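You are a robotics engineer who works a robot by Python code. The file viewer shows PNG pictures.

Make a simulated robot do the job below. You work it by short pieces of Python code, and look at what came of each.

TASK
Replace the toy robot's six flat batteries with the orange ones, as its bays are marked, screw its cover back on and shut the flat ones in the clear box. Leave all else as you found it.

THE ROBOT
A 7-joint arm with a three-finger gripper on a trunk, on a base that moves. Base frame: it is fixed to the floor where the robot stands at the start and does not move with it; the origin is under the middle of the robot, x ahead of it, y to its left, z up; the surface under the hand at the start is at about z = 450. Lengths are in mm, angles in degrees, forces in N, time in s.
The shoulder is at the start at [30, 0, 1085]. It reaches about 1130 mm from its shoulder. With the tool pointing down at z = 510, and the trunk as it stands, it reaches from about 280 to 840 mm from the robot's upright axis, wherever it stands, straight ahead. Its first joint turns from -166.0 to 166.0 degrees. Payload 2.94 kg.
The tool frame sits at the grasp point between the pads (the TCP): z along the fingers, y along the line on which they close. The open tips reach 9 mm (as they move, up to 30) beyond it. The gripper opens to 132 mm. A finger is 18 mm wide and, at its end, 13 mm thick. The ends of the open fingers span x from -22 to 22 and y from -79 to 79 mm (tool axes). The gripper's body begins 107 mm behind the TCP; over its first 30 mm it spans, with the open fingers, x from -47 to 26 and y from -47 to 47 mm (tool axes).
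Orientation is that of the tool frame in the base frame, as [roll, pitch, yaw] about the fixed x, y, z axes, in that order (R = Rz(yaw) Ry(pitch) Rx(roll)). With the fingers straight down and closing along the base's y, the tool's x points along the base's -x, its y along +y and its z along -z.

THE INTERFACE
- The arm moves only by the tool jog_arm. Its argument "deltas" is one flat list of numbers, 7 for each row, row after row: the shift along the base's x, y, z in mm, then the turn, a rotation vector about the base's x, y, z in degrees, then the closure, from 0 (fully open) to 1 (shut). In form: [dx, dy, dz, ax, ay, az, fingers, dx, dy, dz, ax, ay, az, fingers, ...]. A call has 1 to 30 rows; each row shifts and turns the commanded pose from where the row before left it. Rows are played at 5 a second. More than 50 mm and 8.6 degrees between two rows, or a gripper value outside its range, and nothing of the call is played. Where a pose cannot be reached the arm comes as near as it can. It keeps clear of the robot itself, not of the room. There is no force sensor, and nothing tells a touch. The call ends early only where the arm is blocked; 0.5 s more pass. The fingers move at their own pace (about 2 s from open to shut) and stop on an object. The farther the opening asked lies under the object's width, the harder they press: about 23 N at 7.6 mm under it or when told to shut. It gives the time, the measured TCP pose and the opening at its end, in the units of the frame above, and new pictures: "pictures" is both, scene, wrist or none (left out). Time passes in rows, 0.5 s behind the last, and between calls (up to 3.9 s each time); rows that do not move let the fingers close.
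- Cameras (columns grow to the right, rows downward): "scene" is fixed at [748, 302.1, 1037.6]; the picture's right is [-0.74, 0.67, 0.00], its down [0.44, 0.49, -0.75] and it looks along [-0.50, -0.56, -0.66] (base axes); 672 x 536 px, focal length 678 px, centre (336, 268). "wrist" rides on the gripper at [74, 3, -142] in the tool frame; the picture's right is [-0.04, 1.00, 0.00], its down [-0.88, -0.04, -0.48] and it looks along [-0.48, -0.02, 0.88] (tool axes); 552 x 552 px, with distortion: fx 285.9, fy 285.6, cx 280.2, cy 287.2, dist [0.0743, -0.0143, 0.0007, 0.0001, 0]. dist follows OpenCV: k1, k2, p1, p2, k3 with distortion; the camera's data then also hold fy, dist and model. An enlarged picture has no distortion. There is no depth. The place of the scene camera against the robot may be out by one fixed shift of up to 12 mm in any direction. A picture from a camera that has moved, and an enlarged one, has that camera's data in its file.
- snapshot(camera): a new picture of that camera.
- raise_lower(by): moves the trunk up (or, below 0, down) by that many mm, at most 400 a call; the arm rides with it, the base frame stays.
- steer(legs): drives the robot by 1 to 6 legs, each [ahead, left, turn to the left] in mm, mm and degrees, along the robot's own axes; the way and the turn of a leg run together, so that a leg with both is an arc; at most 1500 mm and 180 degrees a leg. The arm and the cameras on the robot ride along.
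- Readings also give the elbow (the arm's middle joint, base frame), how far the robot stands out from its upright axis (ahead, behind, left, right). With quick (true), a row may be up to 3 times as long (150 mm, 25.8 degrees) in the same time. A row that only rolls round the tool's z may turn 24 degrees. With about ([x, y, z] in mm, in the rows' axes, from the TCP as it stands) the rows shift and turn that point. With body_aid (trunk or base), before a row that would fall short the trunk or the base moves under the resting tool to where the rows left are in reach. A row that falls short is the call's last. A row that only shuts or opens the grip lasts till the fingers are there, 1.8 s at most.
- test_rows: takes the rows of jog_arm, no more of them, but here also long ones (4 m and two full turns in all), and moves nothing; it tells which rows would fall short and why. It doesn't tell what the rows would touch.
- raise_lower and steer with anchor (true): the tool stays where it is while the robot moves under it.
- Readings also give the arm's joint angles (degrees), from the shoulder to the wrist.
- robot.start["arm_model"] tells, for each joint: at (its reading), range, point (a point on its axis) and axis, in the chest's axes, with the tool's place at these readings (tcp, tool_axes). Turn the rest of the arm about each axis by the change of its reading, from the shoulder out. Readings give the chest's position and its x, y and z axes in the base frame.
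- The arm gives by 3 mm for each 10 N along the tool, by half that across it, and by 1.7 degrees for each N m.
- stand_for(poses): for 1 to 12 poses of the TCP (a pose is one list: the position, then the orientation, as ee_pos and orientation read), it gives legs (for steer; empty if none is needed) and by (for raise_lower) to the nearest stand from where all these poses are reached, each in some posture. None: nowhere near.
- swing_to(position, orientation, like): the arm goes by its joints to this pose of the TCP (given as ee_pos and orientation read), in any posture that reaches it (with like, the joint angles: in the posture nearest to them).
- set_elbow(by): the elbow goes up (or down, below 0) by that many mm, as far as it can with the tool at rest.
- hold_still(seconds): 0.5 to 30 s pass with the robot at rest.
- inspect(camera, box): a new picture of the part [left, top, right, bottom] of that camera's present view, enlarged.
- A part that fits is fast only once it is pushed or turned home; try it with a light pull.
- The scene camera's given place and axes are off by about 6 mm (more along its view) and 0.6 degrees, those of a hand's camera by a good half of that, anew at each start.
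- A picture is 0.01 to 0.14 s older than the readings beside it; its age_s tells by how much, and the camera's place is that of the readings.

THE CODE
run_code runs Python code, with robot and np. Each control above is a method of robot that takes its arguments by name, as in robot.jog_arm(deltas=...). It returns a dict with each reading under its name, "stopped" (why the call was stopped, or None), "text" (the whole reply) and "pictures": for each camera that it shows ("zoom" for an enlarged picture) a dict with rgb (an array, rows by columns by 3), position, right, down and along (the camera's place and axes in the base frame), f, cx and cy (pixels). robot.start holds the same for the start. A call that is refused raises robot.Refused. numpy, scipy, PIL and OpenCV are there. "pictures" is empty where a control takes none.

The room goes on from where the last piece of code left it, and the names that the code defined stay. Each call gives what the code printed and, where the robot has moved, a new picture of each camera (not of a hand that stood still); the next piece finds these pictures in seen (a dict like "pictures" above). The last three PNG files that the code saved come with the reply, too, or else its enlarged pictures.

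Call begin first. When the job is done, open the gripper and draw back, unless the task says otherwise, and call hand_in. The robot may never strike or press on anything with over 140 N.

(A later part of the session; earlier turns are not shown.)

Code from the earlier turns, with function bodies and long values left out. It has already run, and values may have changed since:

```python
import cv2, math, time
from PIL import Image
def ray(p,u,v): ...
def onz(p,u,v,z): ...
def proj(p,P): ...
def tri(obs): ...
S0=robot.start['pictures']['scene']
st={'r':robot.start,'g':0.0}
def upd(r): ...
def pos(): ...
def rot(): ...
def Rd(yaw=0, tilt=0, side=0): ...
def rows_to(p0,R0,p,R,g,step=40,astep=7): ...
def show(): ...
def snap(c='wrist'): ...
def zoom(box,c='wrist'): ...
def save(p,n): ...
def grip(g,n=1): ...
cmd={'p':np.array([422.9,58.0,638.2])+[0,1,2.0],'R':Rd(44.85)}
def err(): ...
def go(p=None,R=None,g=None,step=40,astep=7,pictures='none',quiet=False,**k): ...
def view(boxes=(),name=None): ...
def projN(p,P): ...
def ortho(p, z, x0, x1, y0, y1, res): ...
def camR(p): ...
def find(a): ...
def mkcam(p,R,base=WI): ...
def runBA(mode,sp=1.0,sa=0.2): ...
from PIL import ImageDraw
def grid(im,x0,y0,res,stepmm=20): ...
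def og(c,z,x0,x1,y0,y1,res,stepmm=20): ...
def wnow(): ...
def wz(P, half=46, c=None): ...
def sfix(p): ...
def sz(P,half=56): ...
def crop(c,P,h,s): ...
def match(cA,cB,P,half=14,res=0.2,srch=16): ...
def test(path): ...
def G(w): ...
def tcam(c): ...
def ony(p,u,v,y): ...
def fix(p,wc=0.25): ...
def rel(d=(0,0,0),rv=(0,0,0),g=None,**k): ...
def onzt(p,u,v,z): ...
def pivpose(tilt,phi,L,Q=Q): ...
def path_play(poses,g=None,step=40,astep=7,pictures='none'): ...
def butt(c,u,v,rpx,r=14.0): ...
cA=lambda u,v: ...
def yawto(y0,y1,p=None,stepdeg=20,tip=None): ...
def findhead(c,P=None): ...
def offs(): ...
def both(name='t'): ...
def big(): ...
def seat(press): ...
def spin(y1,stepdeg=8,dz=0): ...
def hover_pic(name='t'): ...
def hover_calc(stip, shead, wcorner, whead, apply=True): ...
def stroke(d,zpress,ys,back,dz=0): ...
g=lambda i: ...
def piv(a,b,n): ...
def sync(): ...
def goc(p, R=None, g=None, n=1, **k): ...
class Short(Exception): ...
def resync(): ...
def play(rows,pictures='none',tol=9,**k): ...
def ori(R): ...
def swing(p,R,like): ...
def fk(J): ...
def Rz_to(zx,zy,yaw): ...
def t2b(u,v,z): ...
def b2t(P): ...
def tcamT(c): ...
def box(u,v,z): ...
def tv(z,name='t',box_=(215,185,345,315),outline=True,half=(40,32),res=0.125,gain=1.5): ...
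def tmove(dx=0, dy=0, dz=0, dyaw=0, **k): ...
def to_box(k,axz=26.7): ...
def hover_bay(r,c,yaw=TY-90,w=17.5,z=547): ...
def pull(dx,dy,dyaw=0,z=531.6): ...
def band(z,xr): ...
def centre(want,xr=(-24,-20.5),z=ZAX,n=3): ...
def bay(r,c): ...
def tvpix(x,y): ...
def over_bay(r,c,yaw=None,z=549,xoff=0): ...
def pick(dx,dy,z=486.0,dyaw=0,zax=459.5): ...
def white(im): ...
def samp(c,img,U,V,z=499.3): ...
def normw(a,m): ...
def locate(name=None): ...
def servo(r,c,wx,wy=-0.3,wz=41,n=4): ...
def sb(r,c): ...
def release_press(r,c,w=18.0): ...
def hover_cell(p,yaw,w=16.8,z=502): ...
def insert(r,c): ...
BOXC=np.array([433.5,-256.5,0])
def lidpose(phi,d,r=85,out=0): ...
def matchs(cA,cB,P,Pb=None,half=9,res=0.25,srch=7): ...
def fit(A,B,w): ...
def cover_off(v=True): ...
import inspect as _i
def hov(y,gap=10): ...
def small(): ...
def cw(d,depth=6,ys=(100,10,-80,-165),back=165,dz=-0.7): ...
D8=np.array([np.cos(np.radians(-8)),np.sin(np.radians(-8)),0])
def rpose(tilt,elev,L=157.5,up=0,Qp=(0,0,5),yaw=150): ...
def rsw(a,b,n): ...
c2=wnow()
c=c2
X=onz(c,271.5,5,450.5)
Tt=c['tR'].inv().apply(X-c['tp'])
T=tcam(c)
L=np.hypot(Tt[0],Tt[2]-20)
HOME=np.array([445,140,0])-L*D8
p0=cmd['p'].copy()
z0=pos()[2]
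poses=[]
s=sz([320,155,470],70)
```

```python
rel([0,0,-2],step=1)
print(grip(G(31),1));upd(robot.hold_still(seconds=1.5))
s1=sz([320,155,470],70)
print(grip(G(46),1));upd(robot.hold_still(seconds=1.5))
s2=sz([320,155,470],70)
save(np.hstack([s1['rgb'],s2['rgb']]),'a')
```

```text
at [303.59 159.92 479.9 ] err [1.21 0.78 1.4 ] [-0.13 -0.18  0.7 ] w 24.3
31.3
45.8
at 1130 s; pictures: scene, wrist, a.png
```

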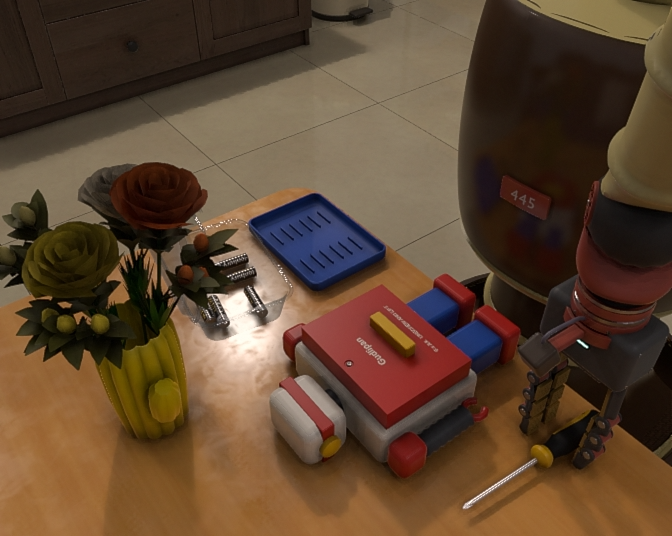

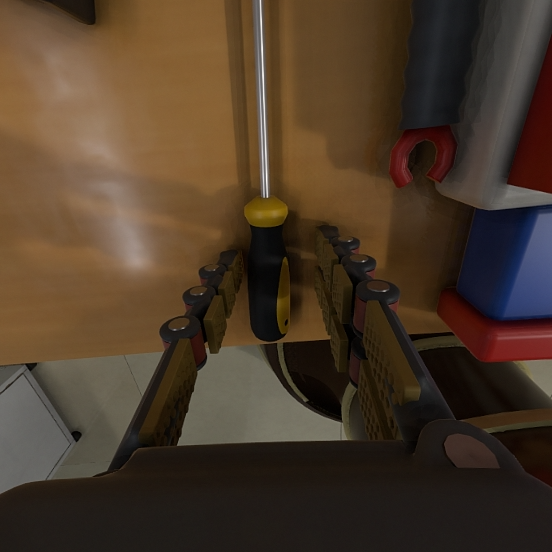

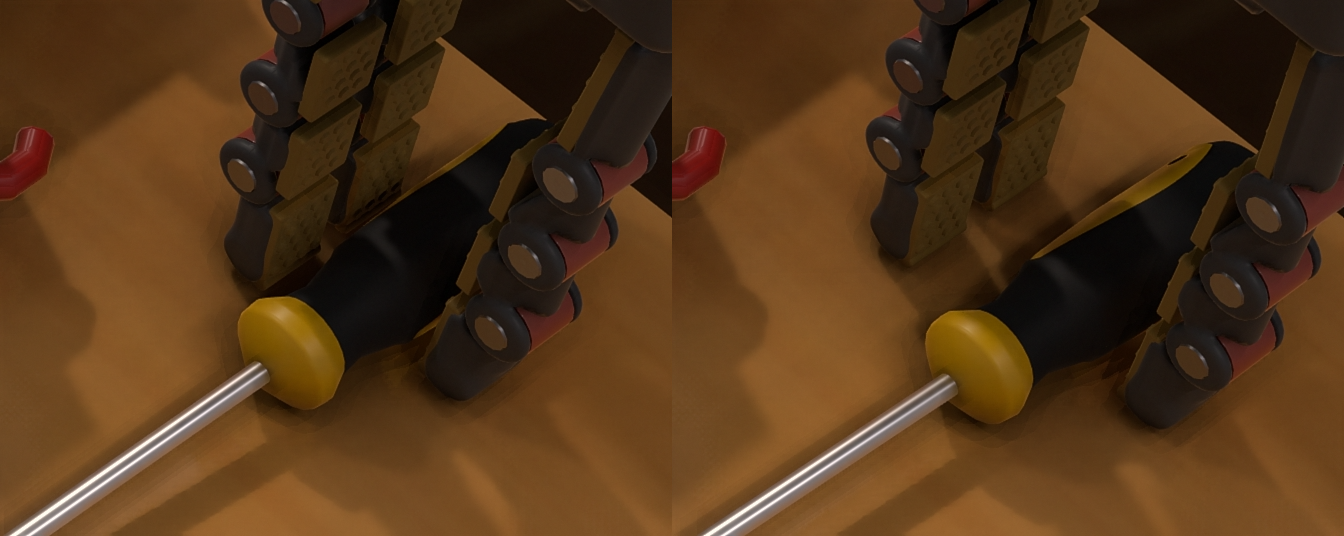

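```python
rel([0,0,2],quiet=True)
print(grip(G(62),1));upd(robot.hold_still(seconds=2))
c1=wnow()
rel([0,0,90],step=20)
upd(robot.hold_still(seconds=1))
c=wnow();save(og(c,463.5,230,470,110,215,0.3),'a');save(c1,'b')
```

```text
62.1
  at [303.59 159.92 571.9 ] err [ 0.61  0.88 -0.6 ] [-0.22 -0.17  0.6 ] w 62.1
at 1135 s; pictures: scene, wrist, a.png, b.png
```

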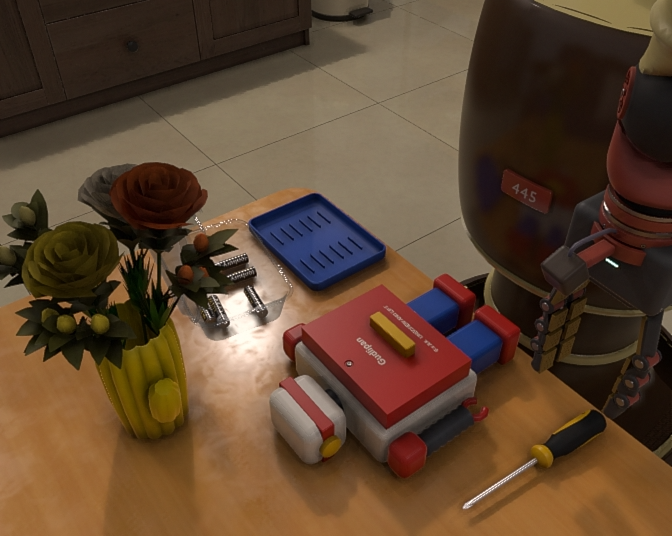

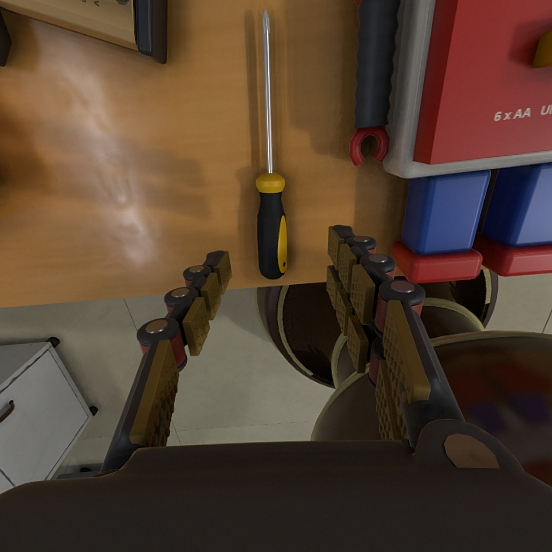

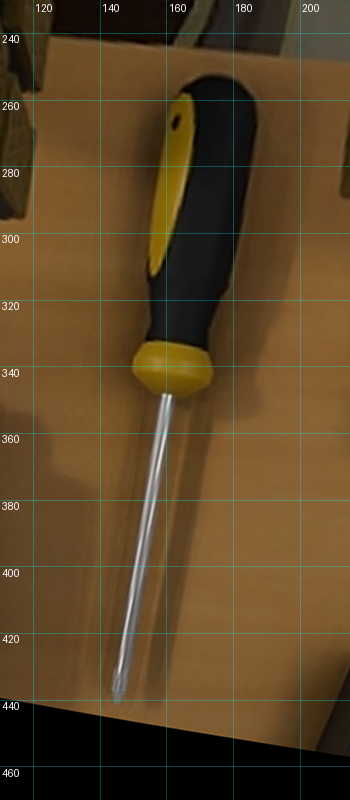

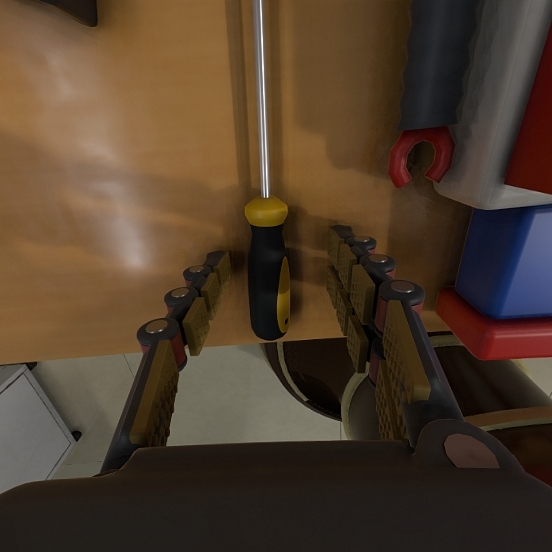

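```python
s=snap('scene')
A=S0['rgb'][380:536,440:640];B=s['rgb'][380:536,440:640]
save(cv2.resize(np.hstack([A,B]),None,fx=3,fy=3,interpolation=cv2.INTER_CUBIC),'a')
save(np.hstack([S0['rgb'],s['rgb']]),'b')
```

```text
at 1135 s; pictures: a.png, b.png
```

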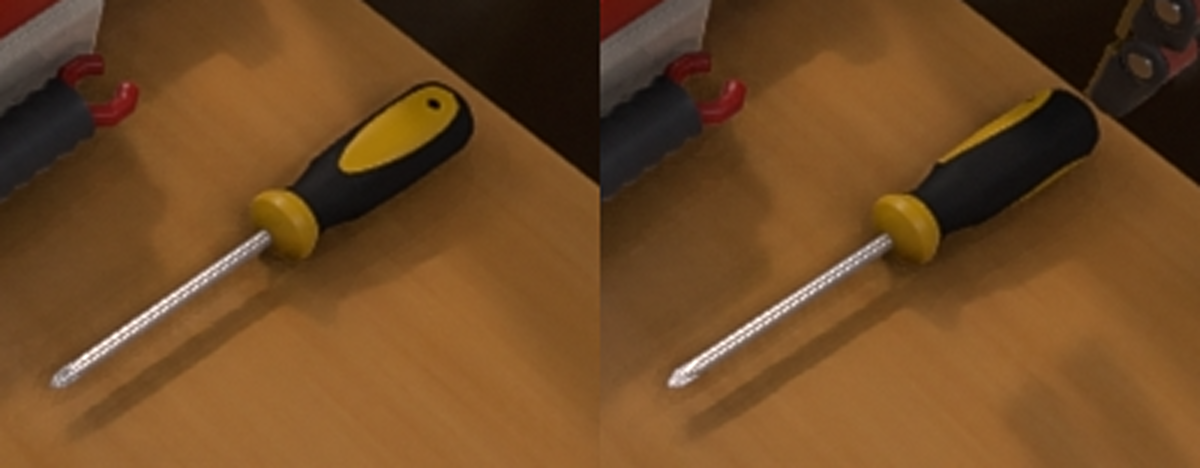

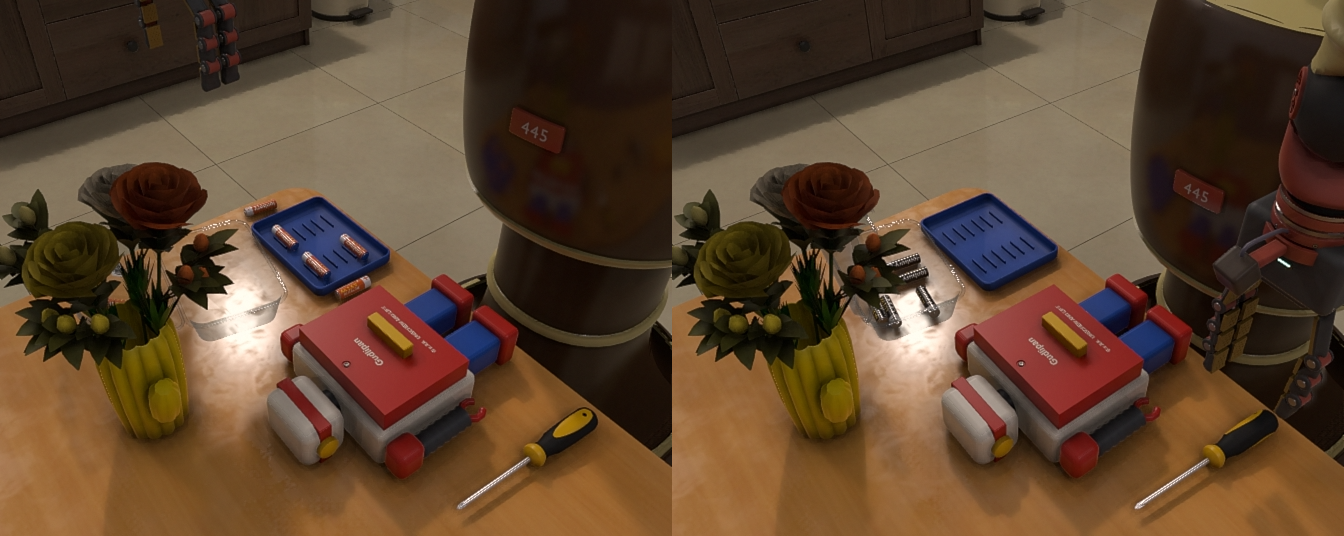

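```python
N8=np.array([np.sin(np.radians(8.6)),np.cos(np.radians(8.6)),0])
A0=np.array([287,168.9,0])
test([(A0-7*N8+[0,0,560],Rd(81.4)),(A0-7*N8+[0,0,502],Rd(81.4)),(A0+21*N8+[0,0,501],Rd(81.4))])
go(A0-7*N8+[0,0,560],Rd(81.4),1.0)
goc(A0-7*N8+[0,0,512],Rd(81.4),step=12)
s=sz([300,165,475],60);save(s,'a');print(pos())
```

```text
4 every row is in reach
  at [285.95 161.98 560.  ] err [0.55 1.12 1.9 ] [-0.58  0.18  0.8 ] w 0.0
  goc [285.95 161.98 512.  ] read-tgt [-2.25  0.92 -0.1 ] rot err [-0.28  0.14  0.8 ] w 0.0
[283.7 162.9 511.9]
at 1140 s; pictures: scene, wrist, a.png
```

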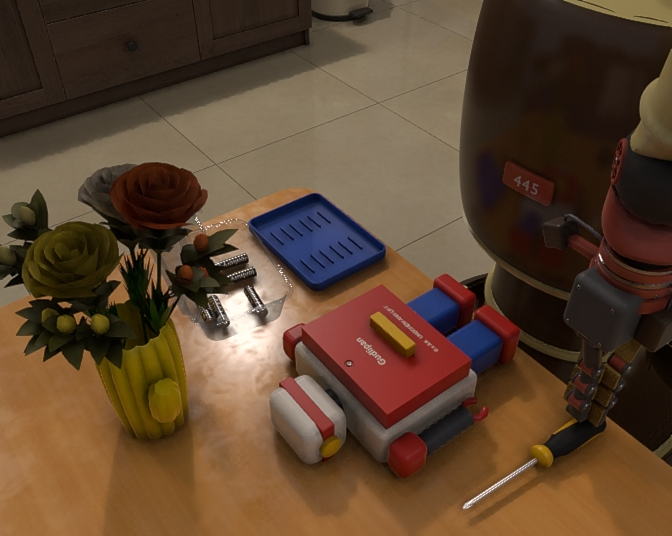

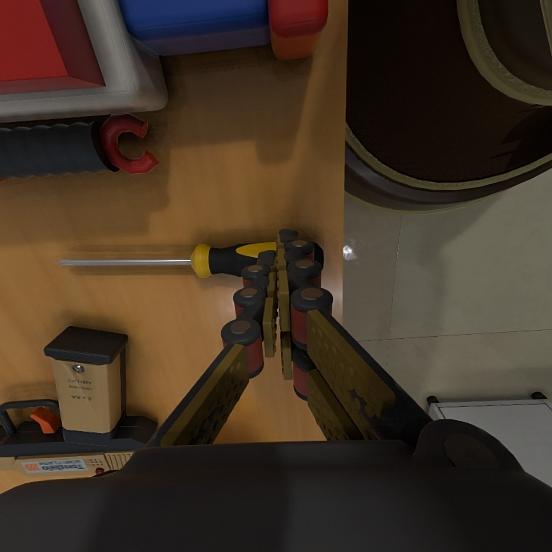

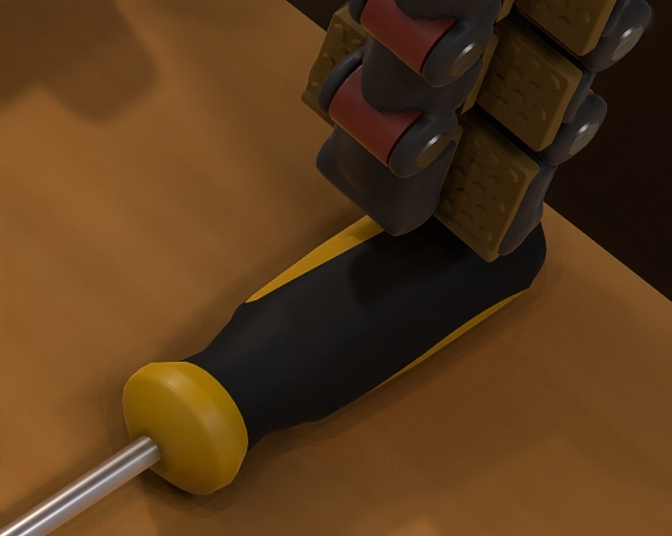

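```python
rel(12*D8,quiet=True)
for i in range(4):
    rel([0,0,-2.2],step=2,quiet=True);print(pos(),err()[0])
s1=sz([300,170,475],60)
rel(14*N8+[0,0,-0.7],step=2.5)
s2=sz([300,170,475],60);save(np.hstack([s1['rgb'],s2['rgb']]),'a')
```

```text
[296.7 161.5 508.4] [-0.54  2.33 -0.52]
[296.8 161.5 506.4] [-0.44  2.33 -0.32]
[296.6 159.7 505. ] [-0.64  0.53  0.48]
[298.4 159.7 502.6] [1.16 0.53 0.28]
  at [299.33 173.01 501.62] err [-0.63  0.79  0.38] [-0.28  0.14  0.8 ] w 0.0
at 1146 s; pictures: scene, wrist, a.png
```

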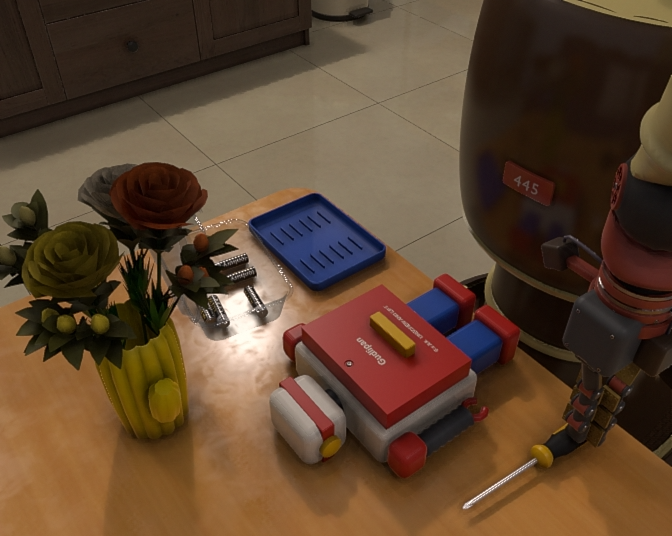

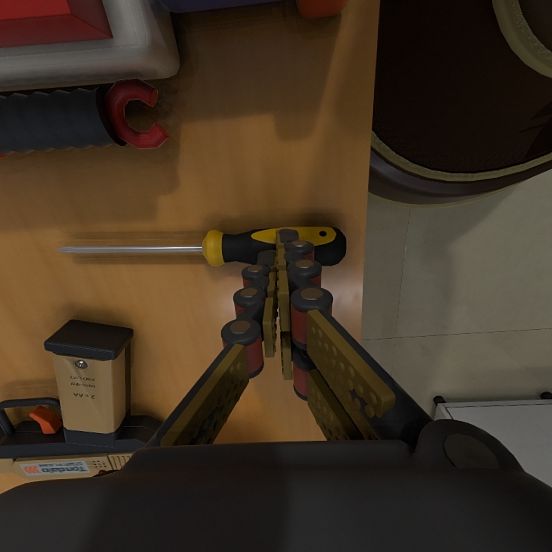

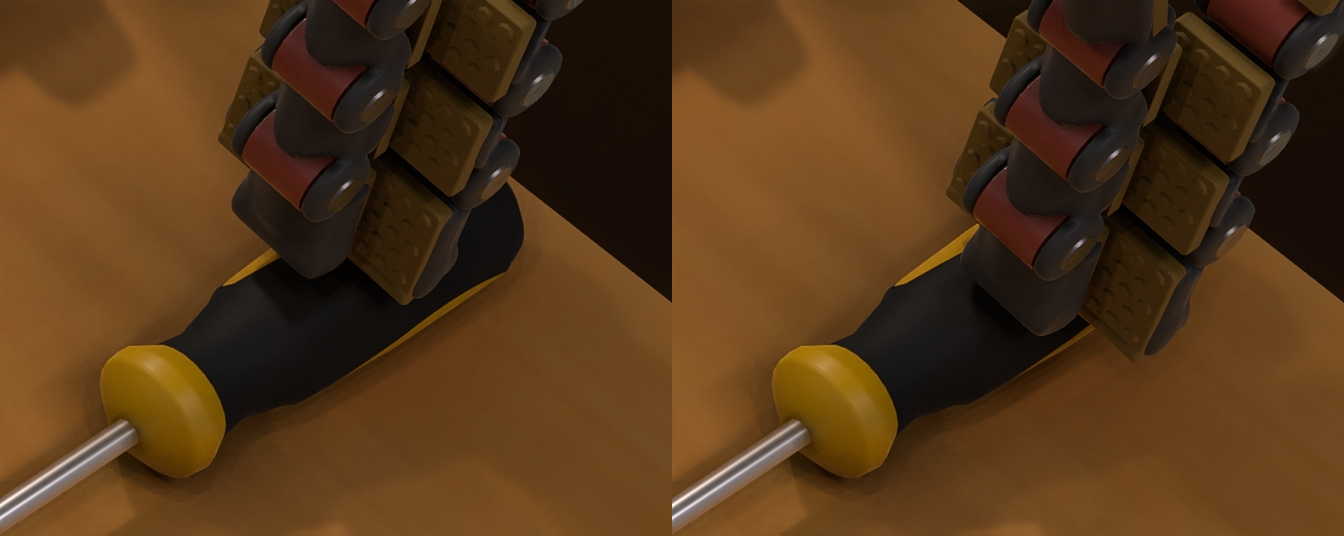

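```python
rel(-14*N8,step=5,quiet=True)
for i in range(2):
    rel([0,0,-1.5],step=2,quiet=True);print(pos(),err()[0])
s1=sz([300,170,475],60)
rel(14*N8+[0,0,-0.5],step=2.5)
s2=sz([300,170,475],60);save(np.hstack([s1['rgb'],s2['rgb']]),'a')
```

```text
[296.1 160.7 501.1] [-1.14  1.53  0.98]
[295.8 160.5 500.8] [-1.44  1.33  2.18]
  at [299.33 173.01 498.12] err [-0.23 -0.21  2.18] [-0.37  0.25  0.9 ] w 0.0
at 1149 s; pictures: scene, wrist, a.png
```

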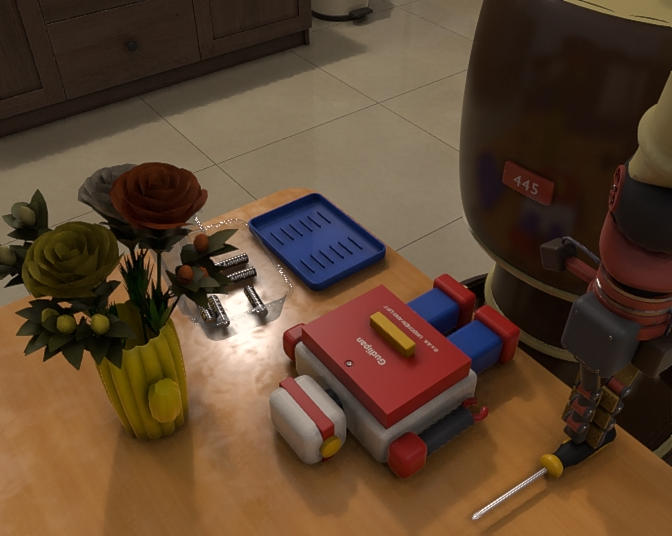

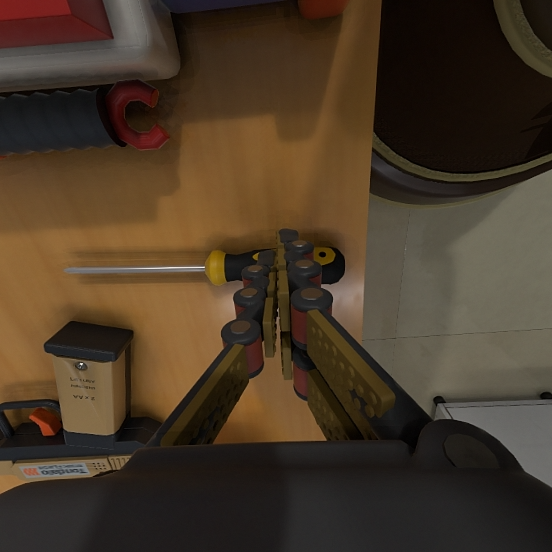

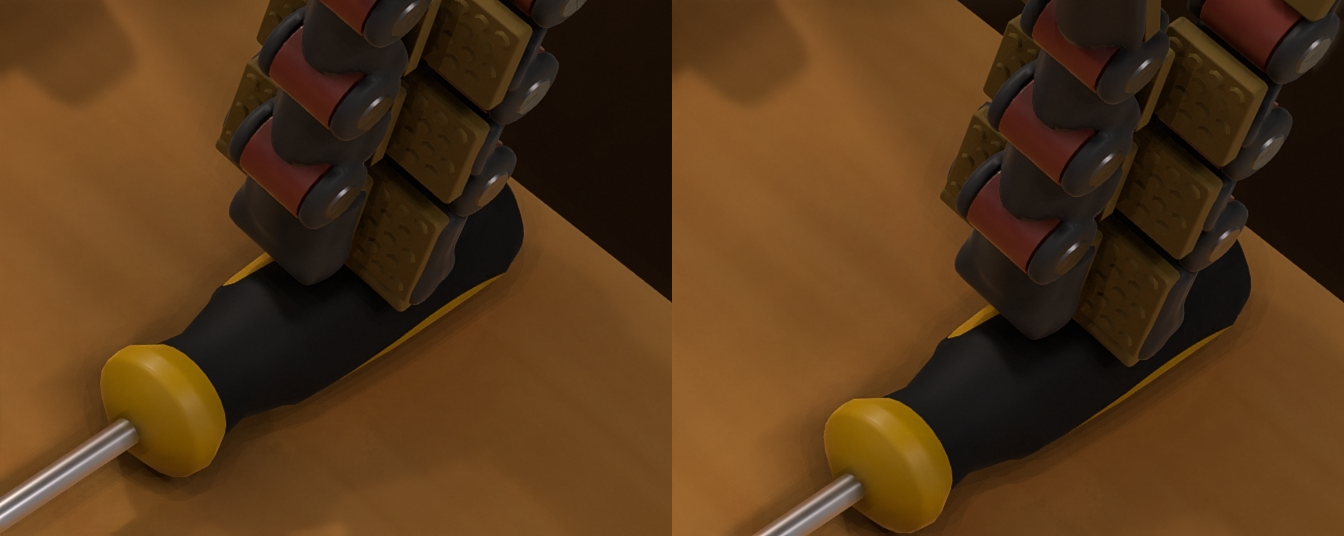

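```python
rel(-36*N8+4*D8,step=4)
rel([0,0,50],step=10,quiet=True)
go([310,150,560],Rd(172),G(60))
upd(robot.hold_still(seconds=0.5))
c=wnow();save(og(c,461.7,230,470,90,215,0.3),'a')
```

```text
at [297.91 136.86 498.12] err [1.29 1.24 2.68] [0.13 0.18 1.  ] w 0.0
  at [310. 150. 560.] err [-1.1  0.7  0.5] [-0.31 -0.06  0.8 ] w 59.5
at 1156 s; pictures: scene, wrist, a.png
```

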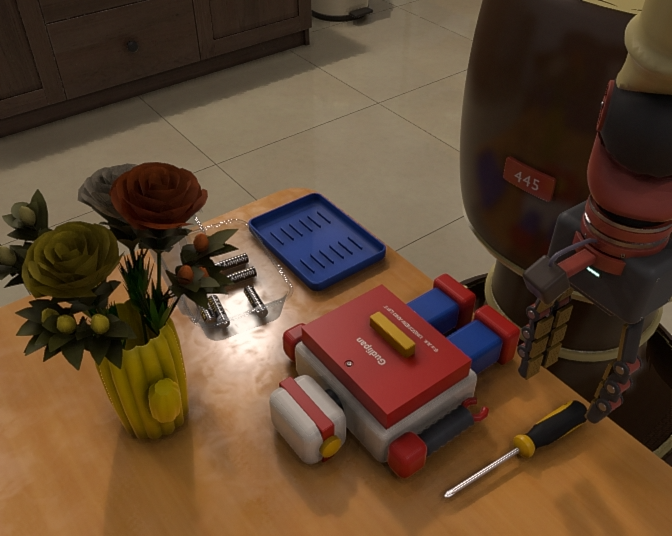

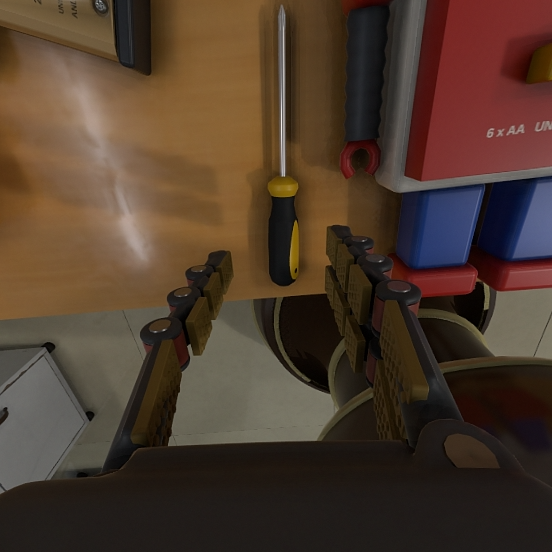

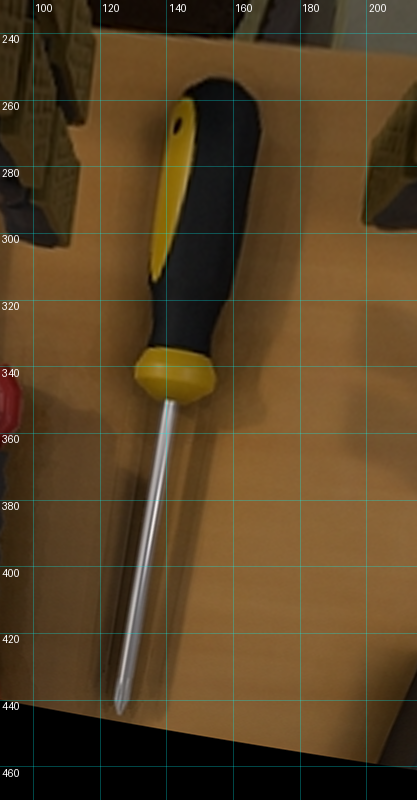

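```python
goc([306.5,158.6,520],Rd(171),step=15)
goc([306.5,158.6,480.5],Rd(171),step=8)
s1=sz([310,150,470],60)
rel(6*N8,step=2)
s2=sz([310,150,470],60)
rel(12*N8+[0,0,15],step=1.5)
upd(robot.hold_still(seconds=1.0))
s3=sz([310,150,470],60);save(cv2.resize(np.hstack([s1['rgb'],s2['rgb'],s3['rgb']]),None,fx=.75,fy=.75),'a')
```

```text
goc [306.5 158.6 520. ] read-tgt [-0.7 -1.1  2.1] rot err [-0.3   0.04  0.8 ] w 59.5
  goc [306.5 158.6 480.5] read-tgt [-1.1  0.7 -0.7] rot err [-0.3   0.04  0.8 ] w 59.5
  at [308.2  163.81 480.02] err [-0.6   1.19 -0.42] [-0.31 -0.05  0.8 ] w 59.5
  at [309.99 175.68 495.02] err [-0.89  0.82  0.88] [-0.3   0.04  0.8 ] w 59.5
at 1165 s; pictures: scene, wrist, a.png
```

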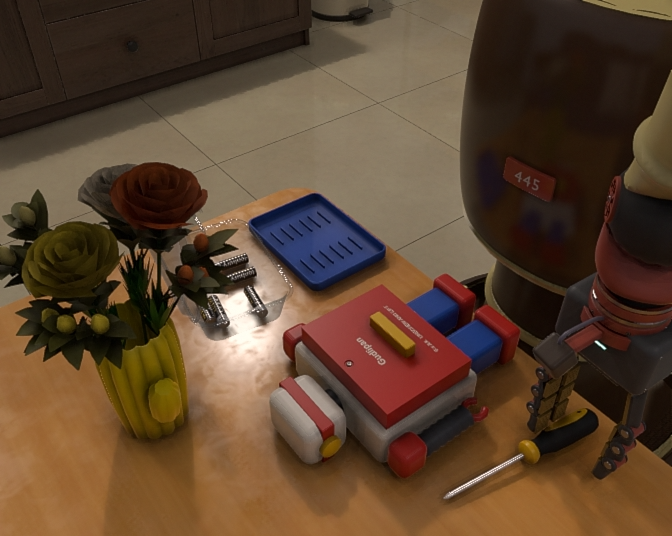

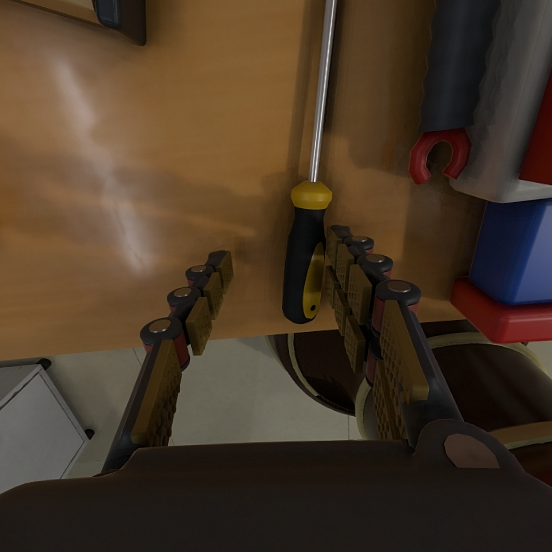

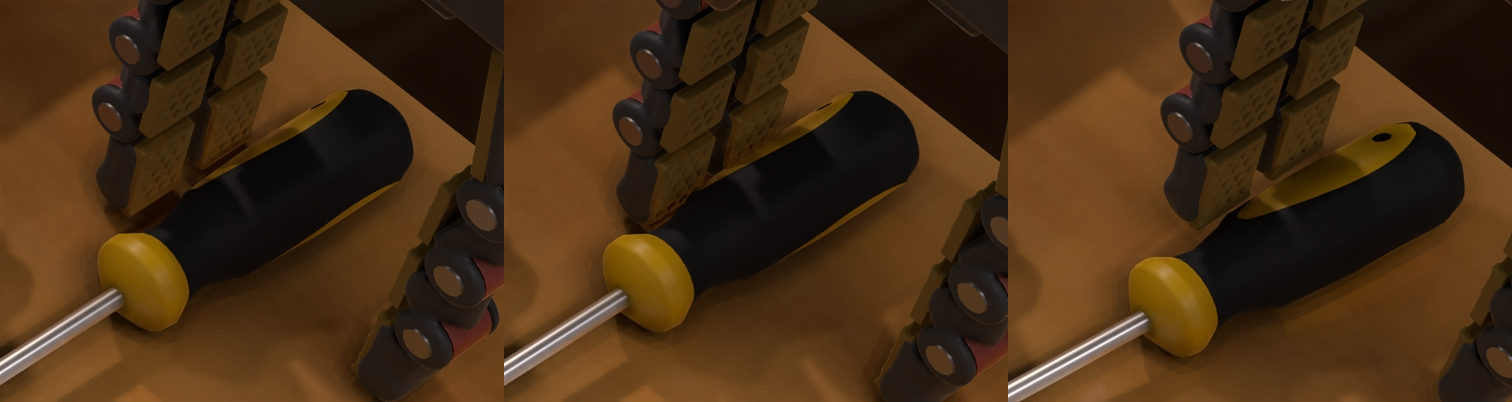

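```python
rel(4*N8+[0,0,0.5],step=1)
upd(robot.hold_still(seconds=1.0))
s3=sz([310,160,470],60);save(s3,'a')
```

```text
at [310.59 179.63 495.52] err [-1.39  0.07  0.18] [-0.3   0.04  0.8 ] w 59.5
at 1167 s; pictures: scene, wrist, a.png
```

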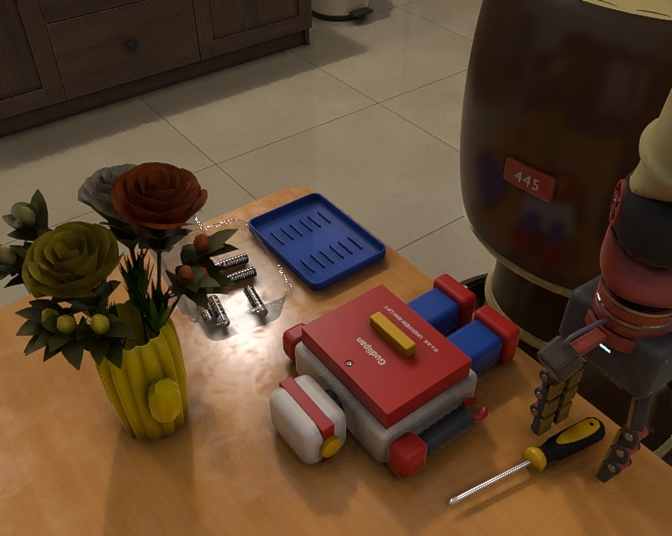

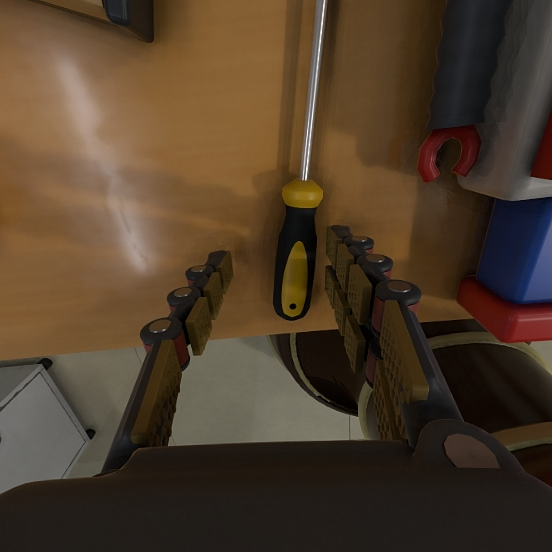

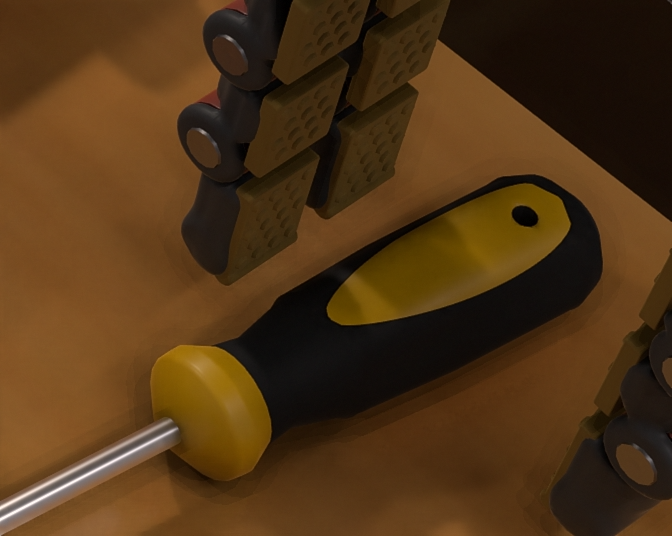

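```python
rel(-5*N8+[0,0,5],step=5,quiet=True)
rel([0,0,110],step=25,quiet=True)
P=[([340,100,650],Rd(80)),([360,-100,680],Rd(-15.5)),([380,-270,660],Rd(-15.5))]
test(P)
for p,R in P: go(p,R)
print(st['r']['text']);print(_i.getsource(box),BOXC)
```

```text
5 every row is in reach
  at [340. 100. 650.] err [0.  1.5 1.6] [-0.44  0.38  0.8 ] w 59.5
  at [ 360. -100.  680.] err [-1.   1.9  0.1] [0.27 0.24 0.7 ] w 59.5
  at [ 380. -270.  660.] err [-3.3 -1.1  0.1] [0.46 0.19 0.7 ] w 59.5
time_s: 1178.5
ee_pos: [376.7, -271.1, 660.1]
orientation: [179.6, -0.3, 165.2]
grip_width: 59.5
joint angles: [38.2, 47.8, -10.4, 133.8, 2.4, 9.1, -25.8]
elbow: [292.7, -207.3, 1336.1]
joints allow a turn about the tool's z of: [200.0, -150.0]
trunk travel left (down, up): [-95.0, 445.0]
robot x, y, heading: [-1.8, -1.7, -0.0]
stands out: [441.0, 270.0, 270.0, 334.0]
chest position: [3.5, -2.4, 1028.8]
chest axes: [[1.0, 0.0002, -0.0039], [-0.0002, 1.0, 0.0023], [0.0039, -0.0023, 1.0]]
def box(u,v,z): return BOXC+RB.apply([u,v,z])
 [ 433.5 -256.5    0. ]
at 1179 s; pictures: scene, wrist
```

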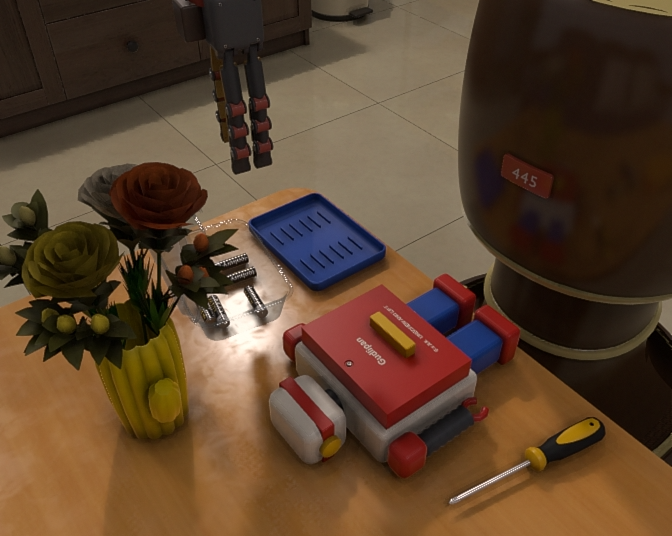

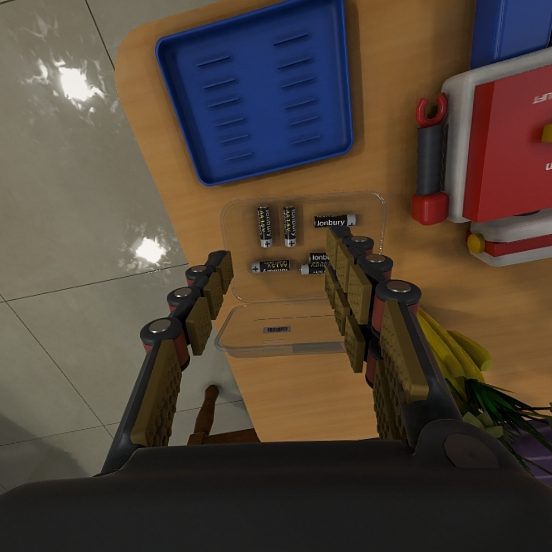

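```python
def lidpts(phi,L=128):
    f=np.radians(phi);return [box(64,-86,495),box(64+L*np.cos(f),-86,495+L*np.sin(f)),box(64+L*np.cos(f),86,495+L*np.sin(f)),box(64,86,495)]
def overlay(c,phis=(),extra=()):
    I=Image.fromarray(cv2.convertScaleAbs(c['rgb'],alpha=1.3));D=ImageDraw.Draw(I)
    rim=[box(-62,-86,495),box(64,-86,495),box(64,86,495),box(-62,86,495),box(-62,-86,495)]
    D.line([tuple(projN(c,p)) for p in rim],fill=(0,255,255))
    for ph in phis:
        L=lidpts(ph);D.line([tuple(projN(c,p)) for p in L],fill=(255,0,255));D.text(tuple(projN(c,L[1])),str(ph))
    for p in extra:
        u,v=projN(c,p);D.ellipse([u-3,v-3,u+3,v+3],outline=(0,255,0))
    return np.array(I)
grip(G(130),1)
c=fix(zoom([190,170,430,410]))
save(np.hstack([cv2.convertScaleAbs(c['rgb'],alpha=1.3),overlay(c,(30,45,60,75,105))]),'a')
```

```text
at 1181 s; pictures: scene, wrist, a.png
```

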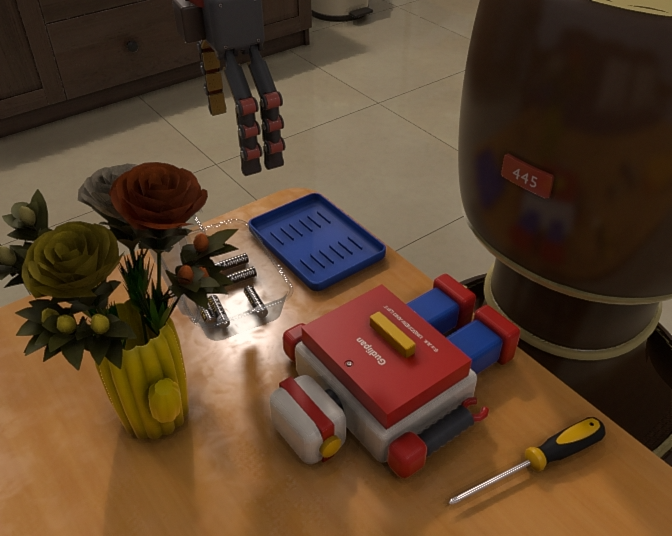

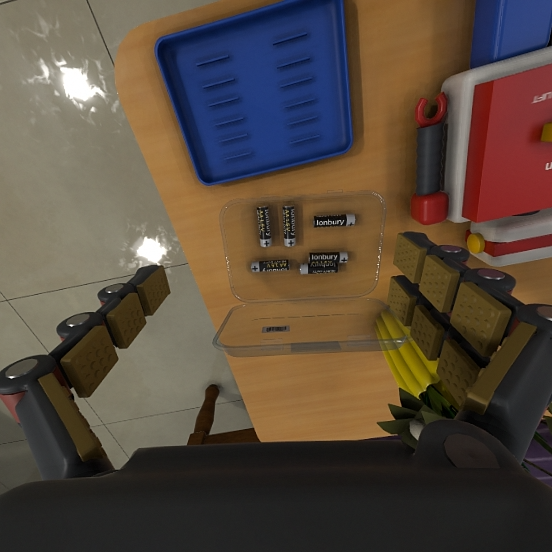

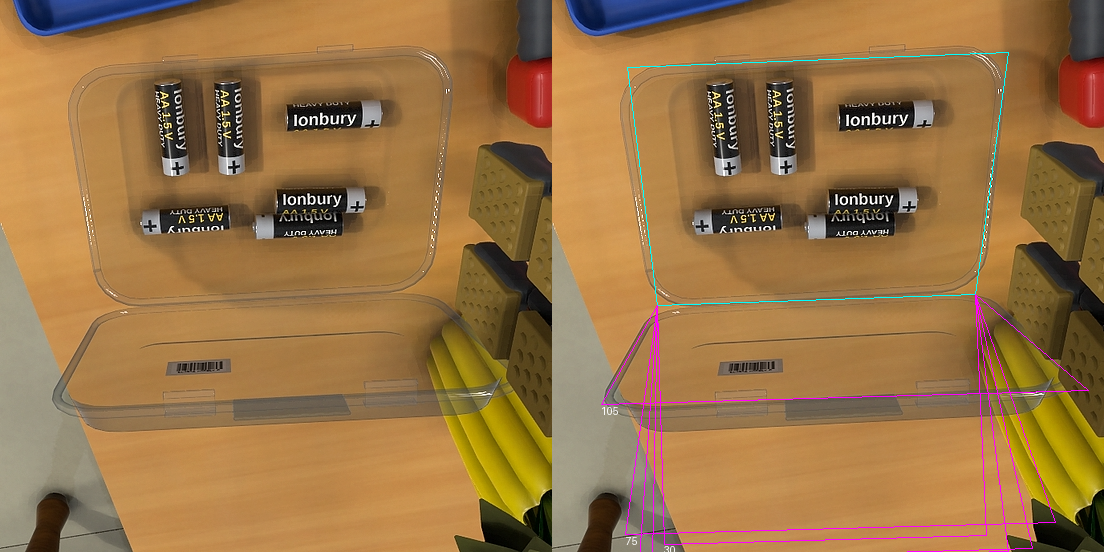

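```python
RL=Rd(-15.5)
def cpose(phi,r=97,d=12,v=-20,du=0):
    f=np.radians(phi);return box(64+r*np.cos(f)+d*np.sin(f)+21+du,v,495+r*np.sin(f)-d*np.cos(f)+27),RL
p0=cpose(105,du=14)[0];print(p0)
P=[([380,-285,690],RL),([p0[0],p0[1],690],RL),(p0,RL)]
test(P+[cpose(a) for a in (105,120,135,150,165,178)])
go(*P[0],1.0);upd(robot.hold_still(seconds=1.5));go(*P[1],step=20)
c=wnow();save(overlay(c,(105,),[p0-[0,0,27]]),'a')
```

```text
[ 510.53 -298.62  618.8 ]
9 every row is in reach
  at [ 380. -285.  690.] err [-1.9 -0.5  0.7] [0.2  0.36 0.8 ] w 64.6
  at [ 510.53 -298.62  690.  ] err [-2.53  0.52  0.4 ] [0.25 0.55 0.8 ] w 0.0
at 1186 s; pictures: scene, wrist, a.png
```

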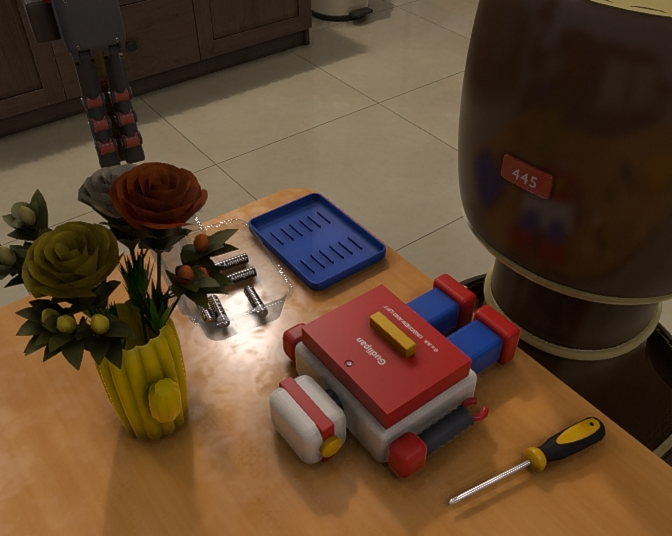

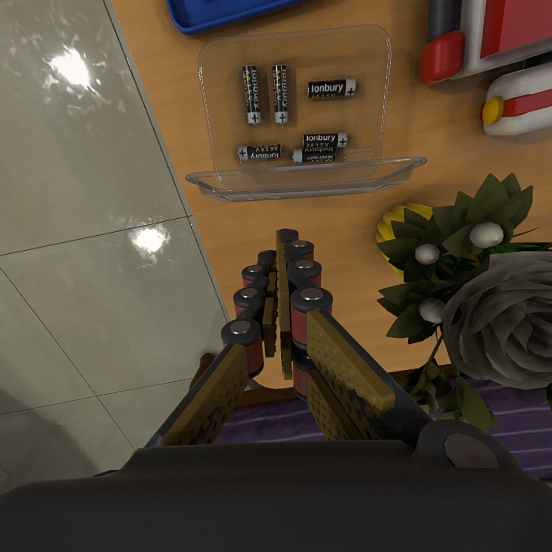

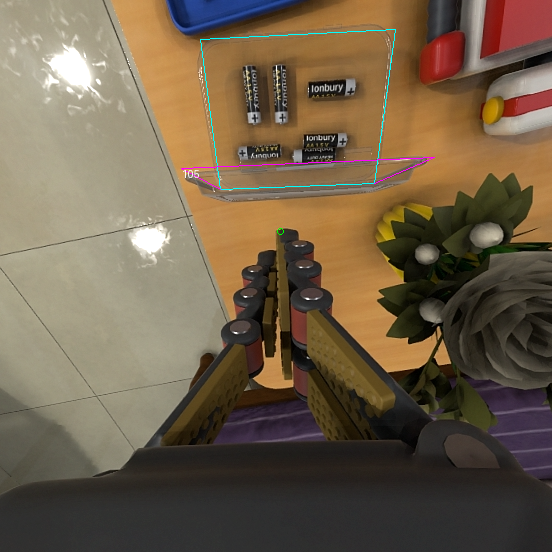

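```python
go(p0,RL,step=12)
c1=wnow()
path_play([cpose(105,du=5)]+[cpose(a) for a in np.arange(105,136,3)],step=5)
c2=wnow()
save(np.hstack([overlay(c1,(105,)),overlay(c2,(135,))]),'a')
```

```text
at [ 510.53 -298.62  618.8 ] err [-0.43  1.52  1.4 ] [0.23 0.46 0.8 ] w 0.0
  at [ 452.15 -282.43  599.07] err [-0.55  2.93  1.33] [0.23 0.46 0.8 ] w 0.0
at 1193 s; pictures: scene, wrist, a.png
```

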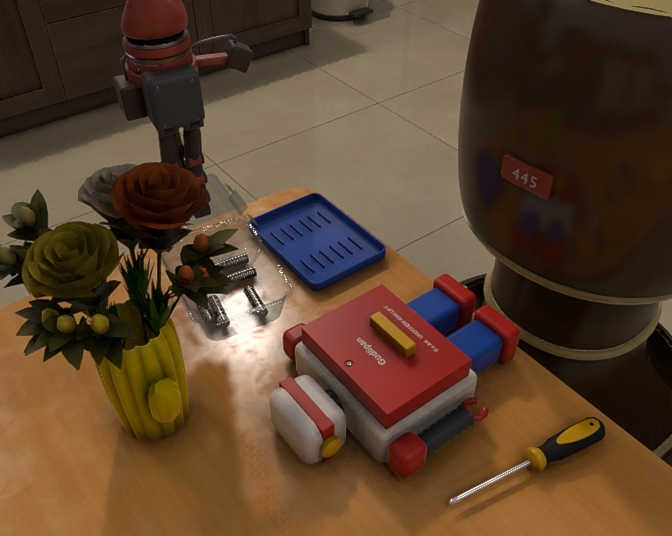

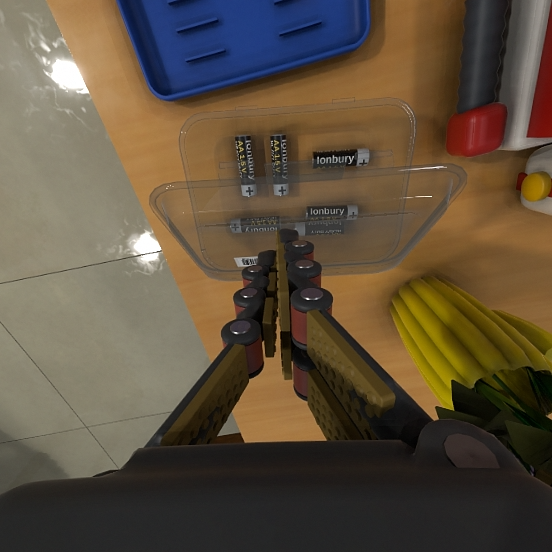

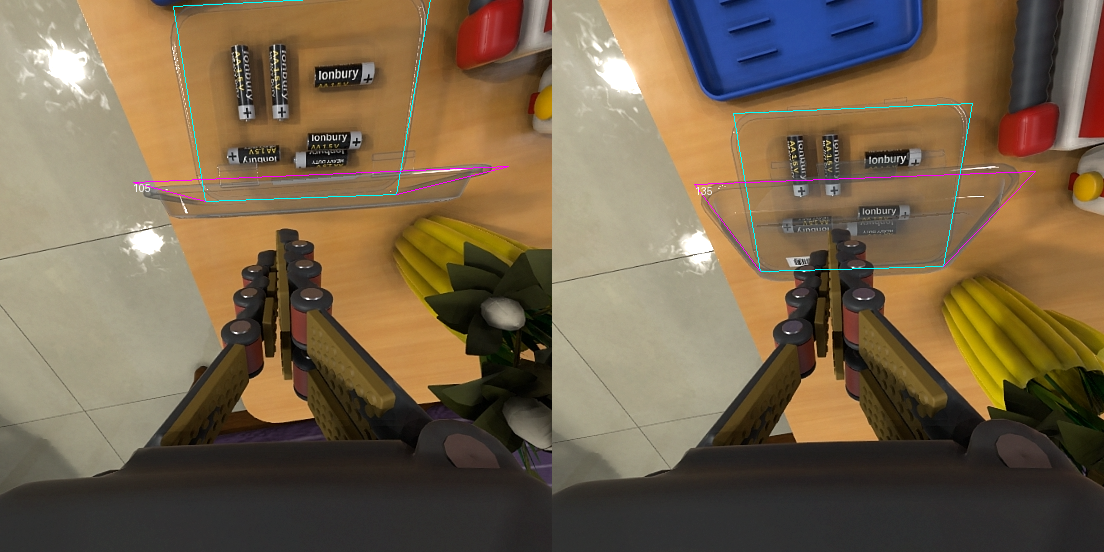

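```python
path_play([cpose(a) for a in np.arange(138,172,3)],step=5)
c1=wnow()
rel([0,0,12],step=6)
c=fix(zoom([150,130,410,260]))
c2=wnow()
save(np.hstack([overlay(c1,(171,)),c2['rgb']]),'a');save(cv2.convertScaleAbs(c['rgb'],alpha=1.3),'b')
```

```text
at [ 419.55 -273.39  549.03] err [ 0.25  1.59 -1.53] [0.23 0.46 0.8 ] w 0.0
  at [ 419.55 -273.39  561.03] err [-0.75  2.59  1.47] [0.23 0.46 0.8 ] w 0.0
at 1199 s; pictures: scene, wrist, a.png, b.png
```

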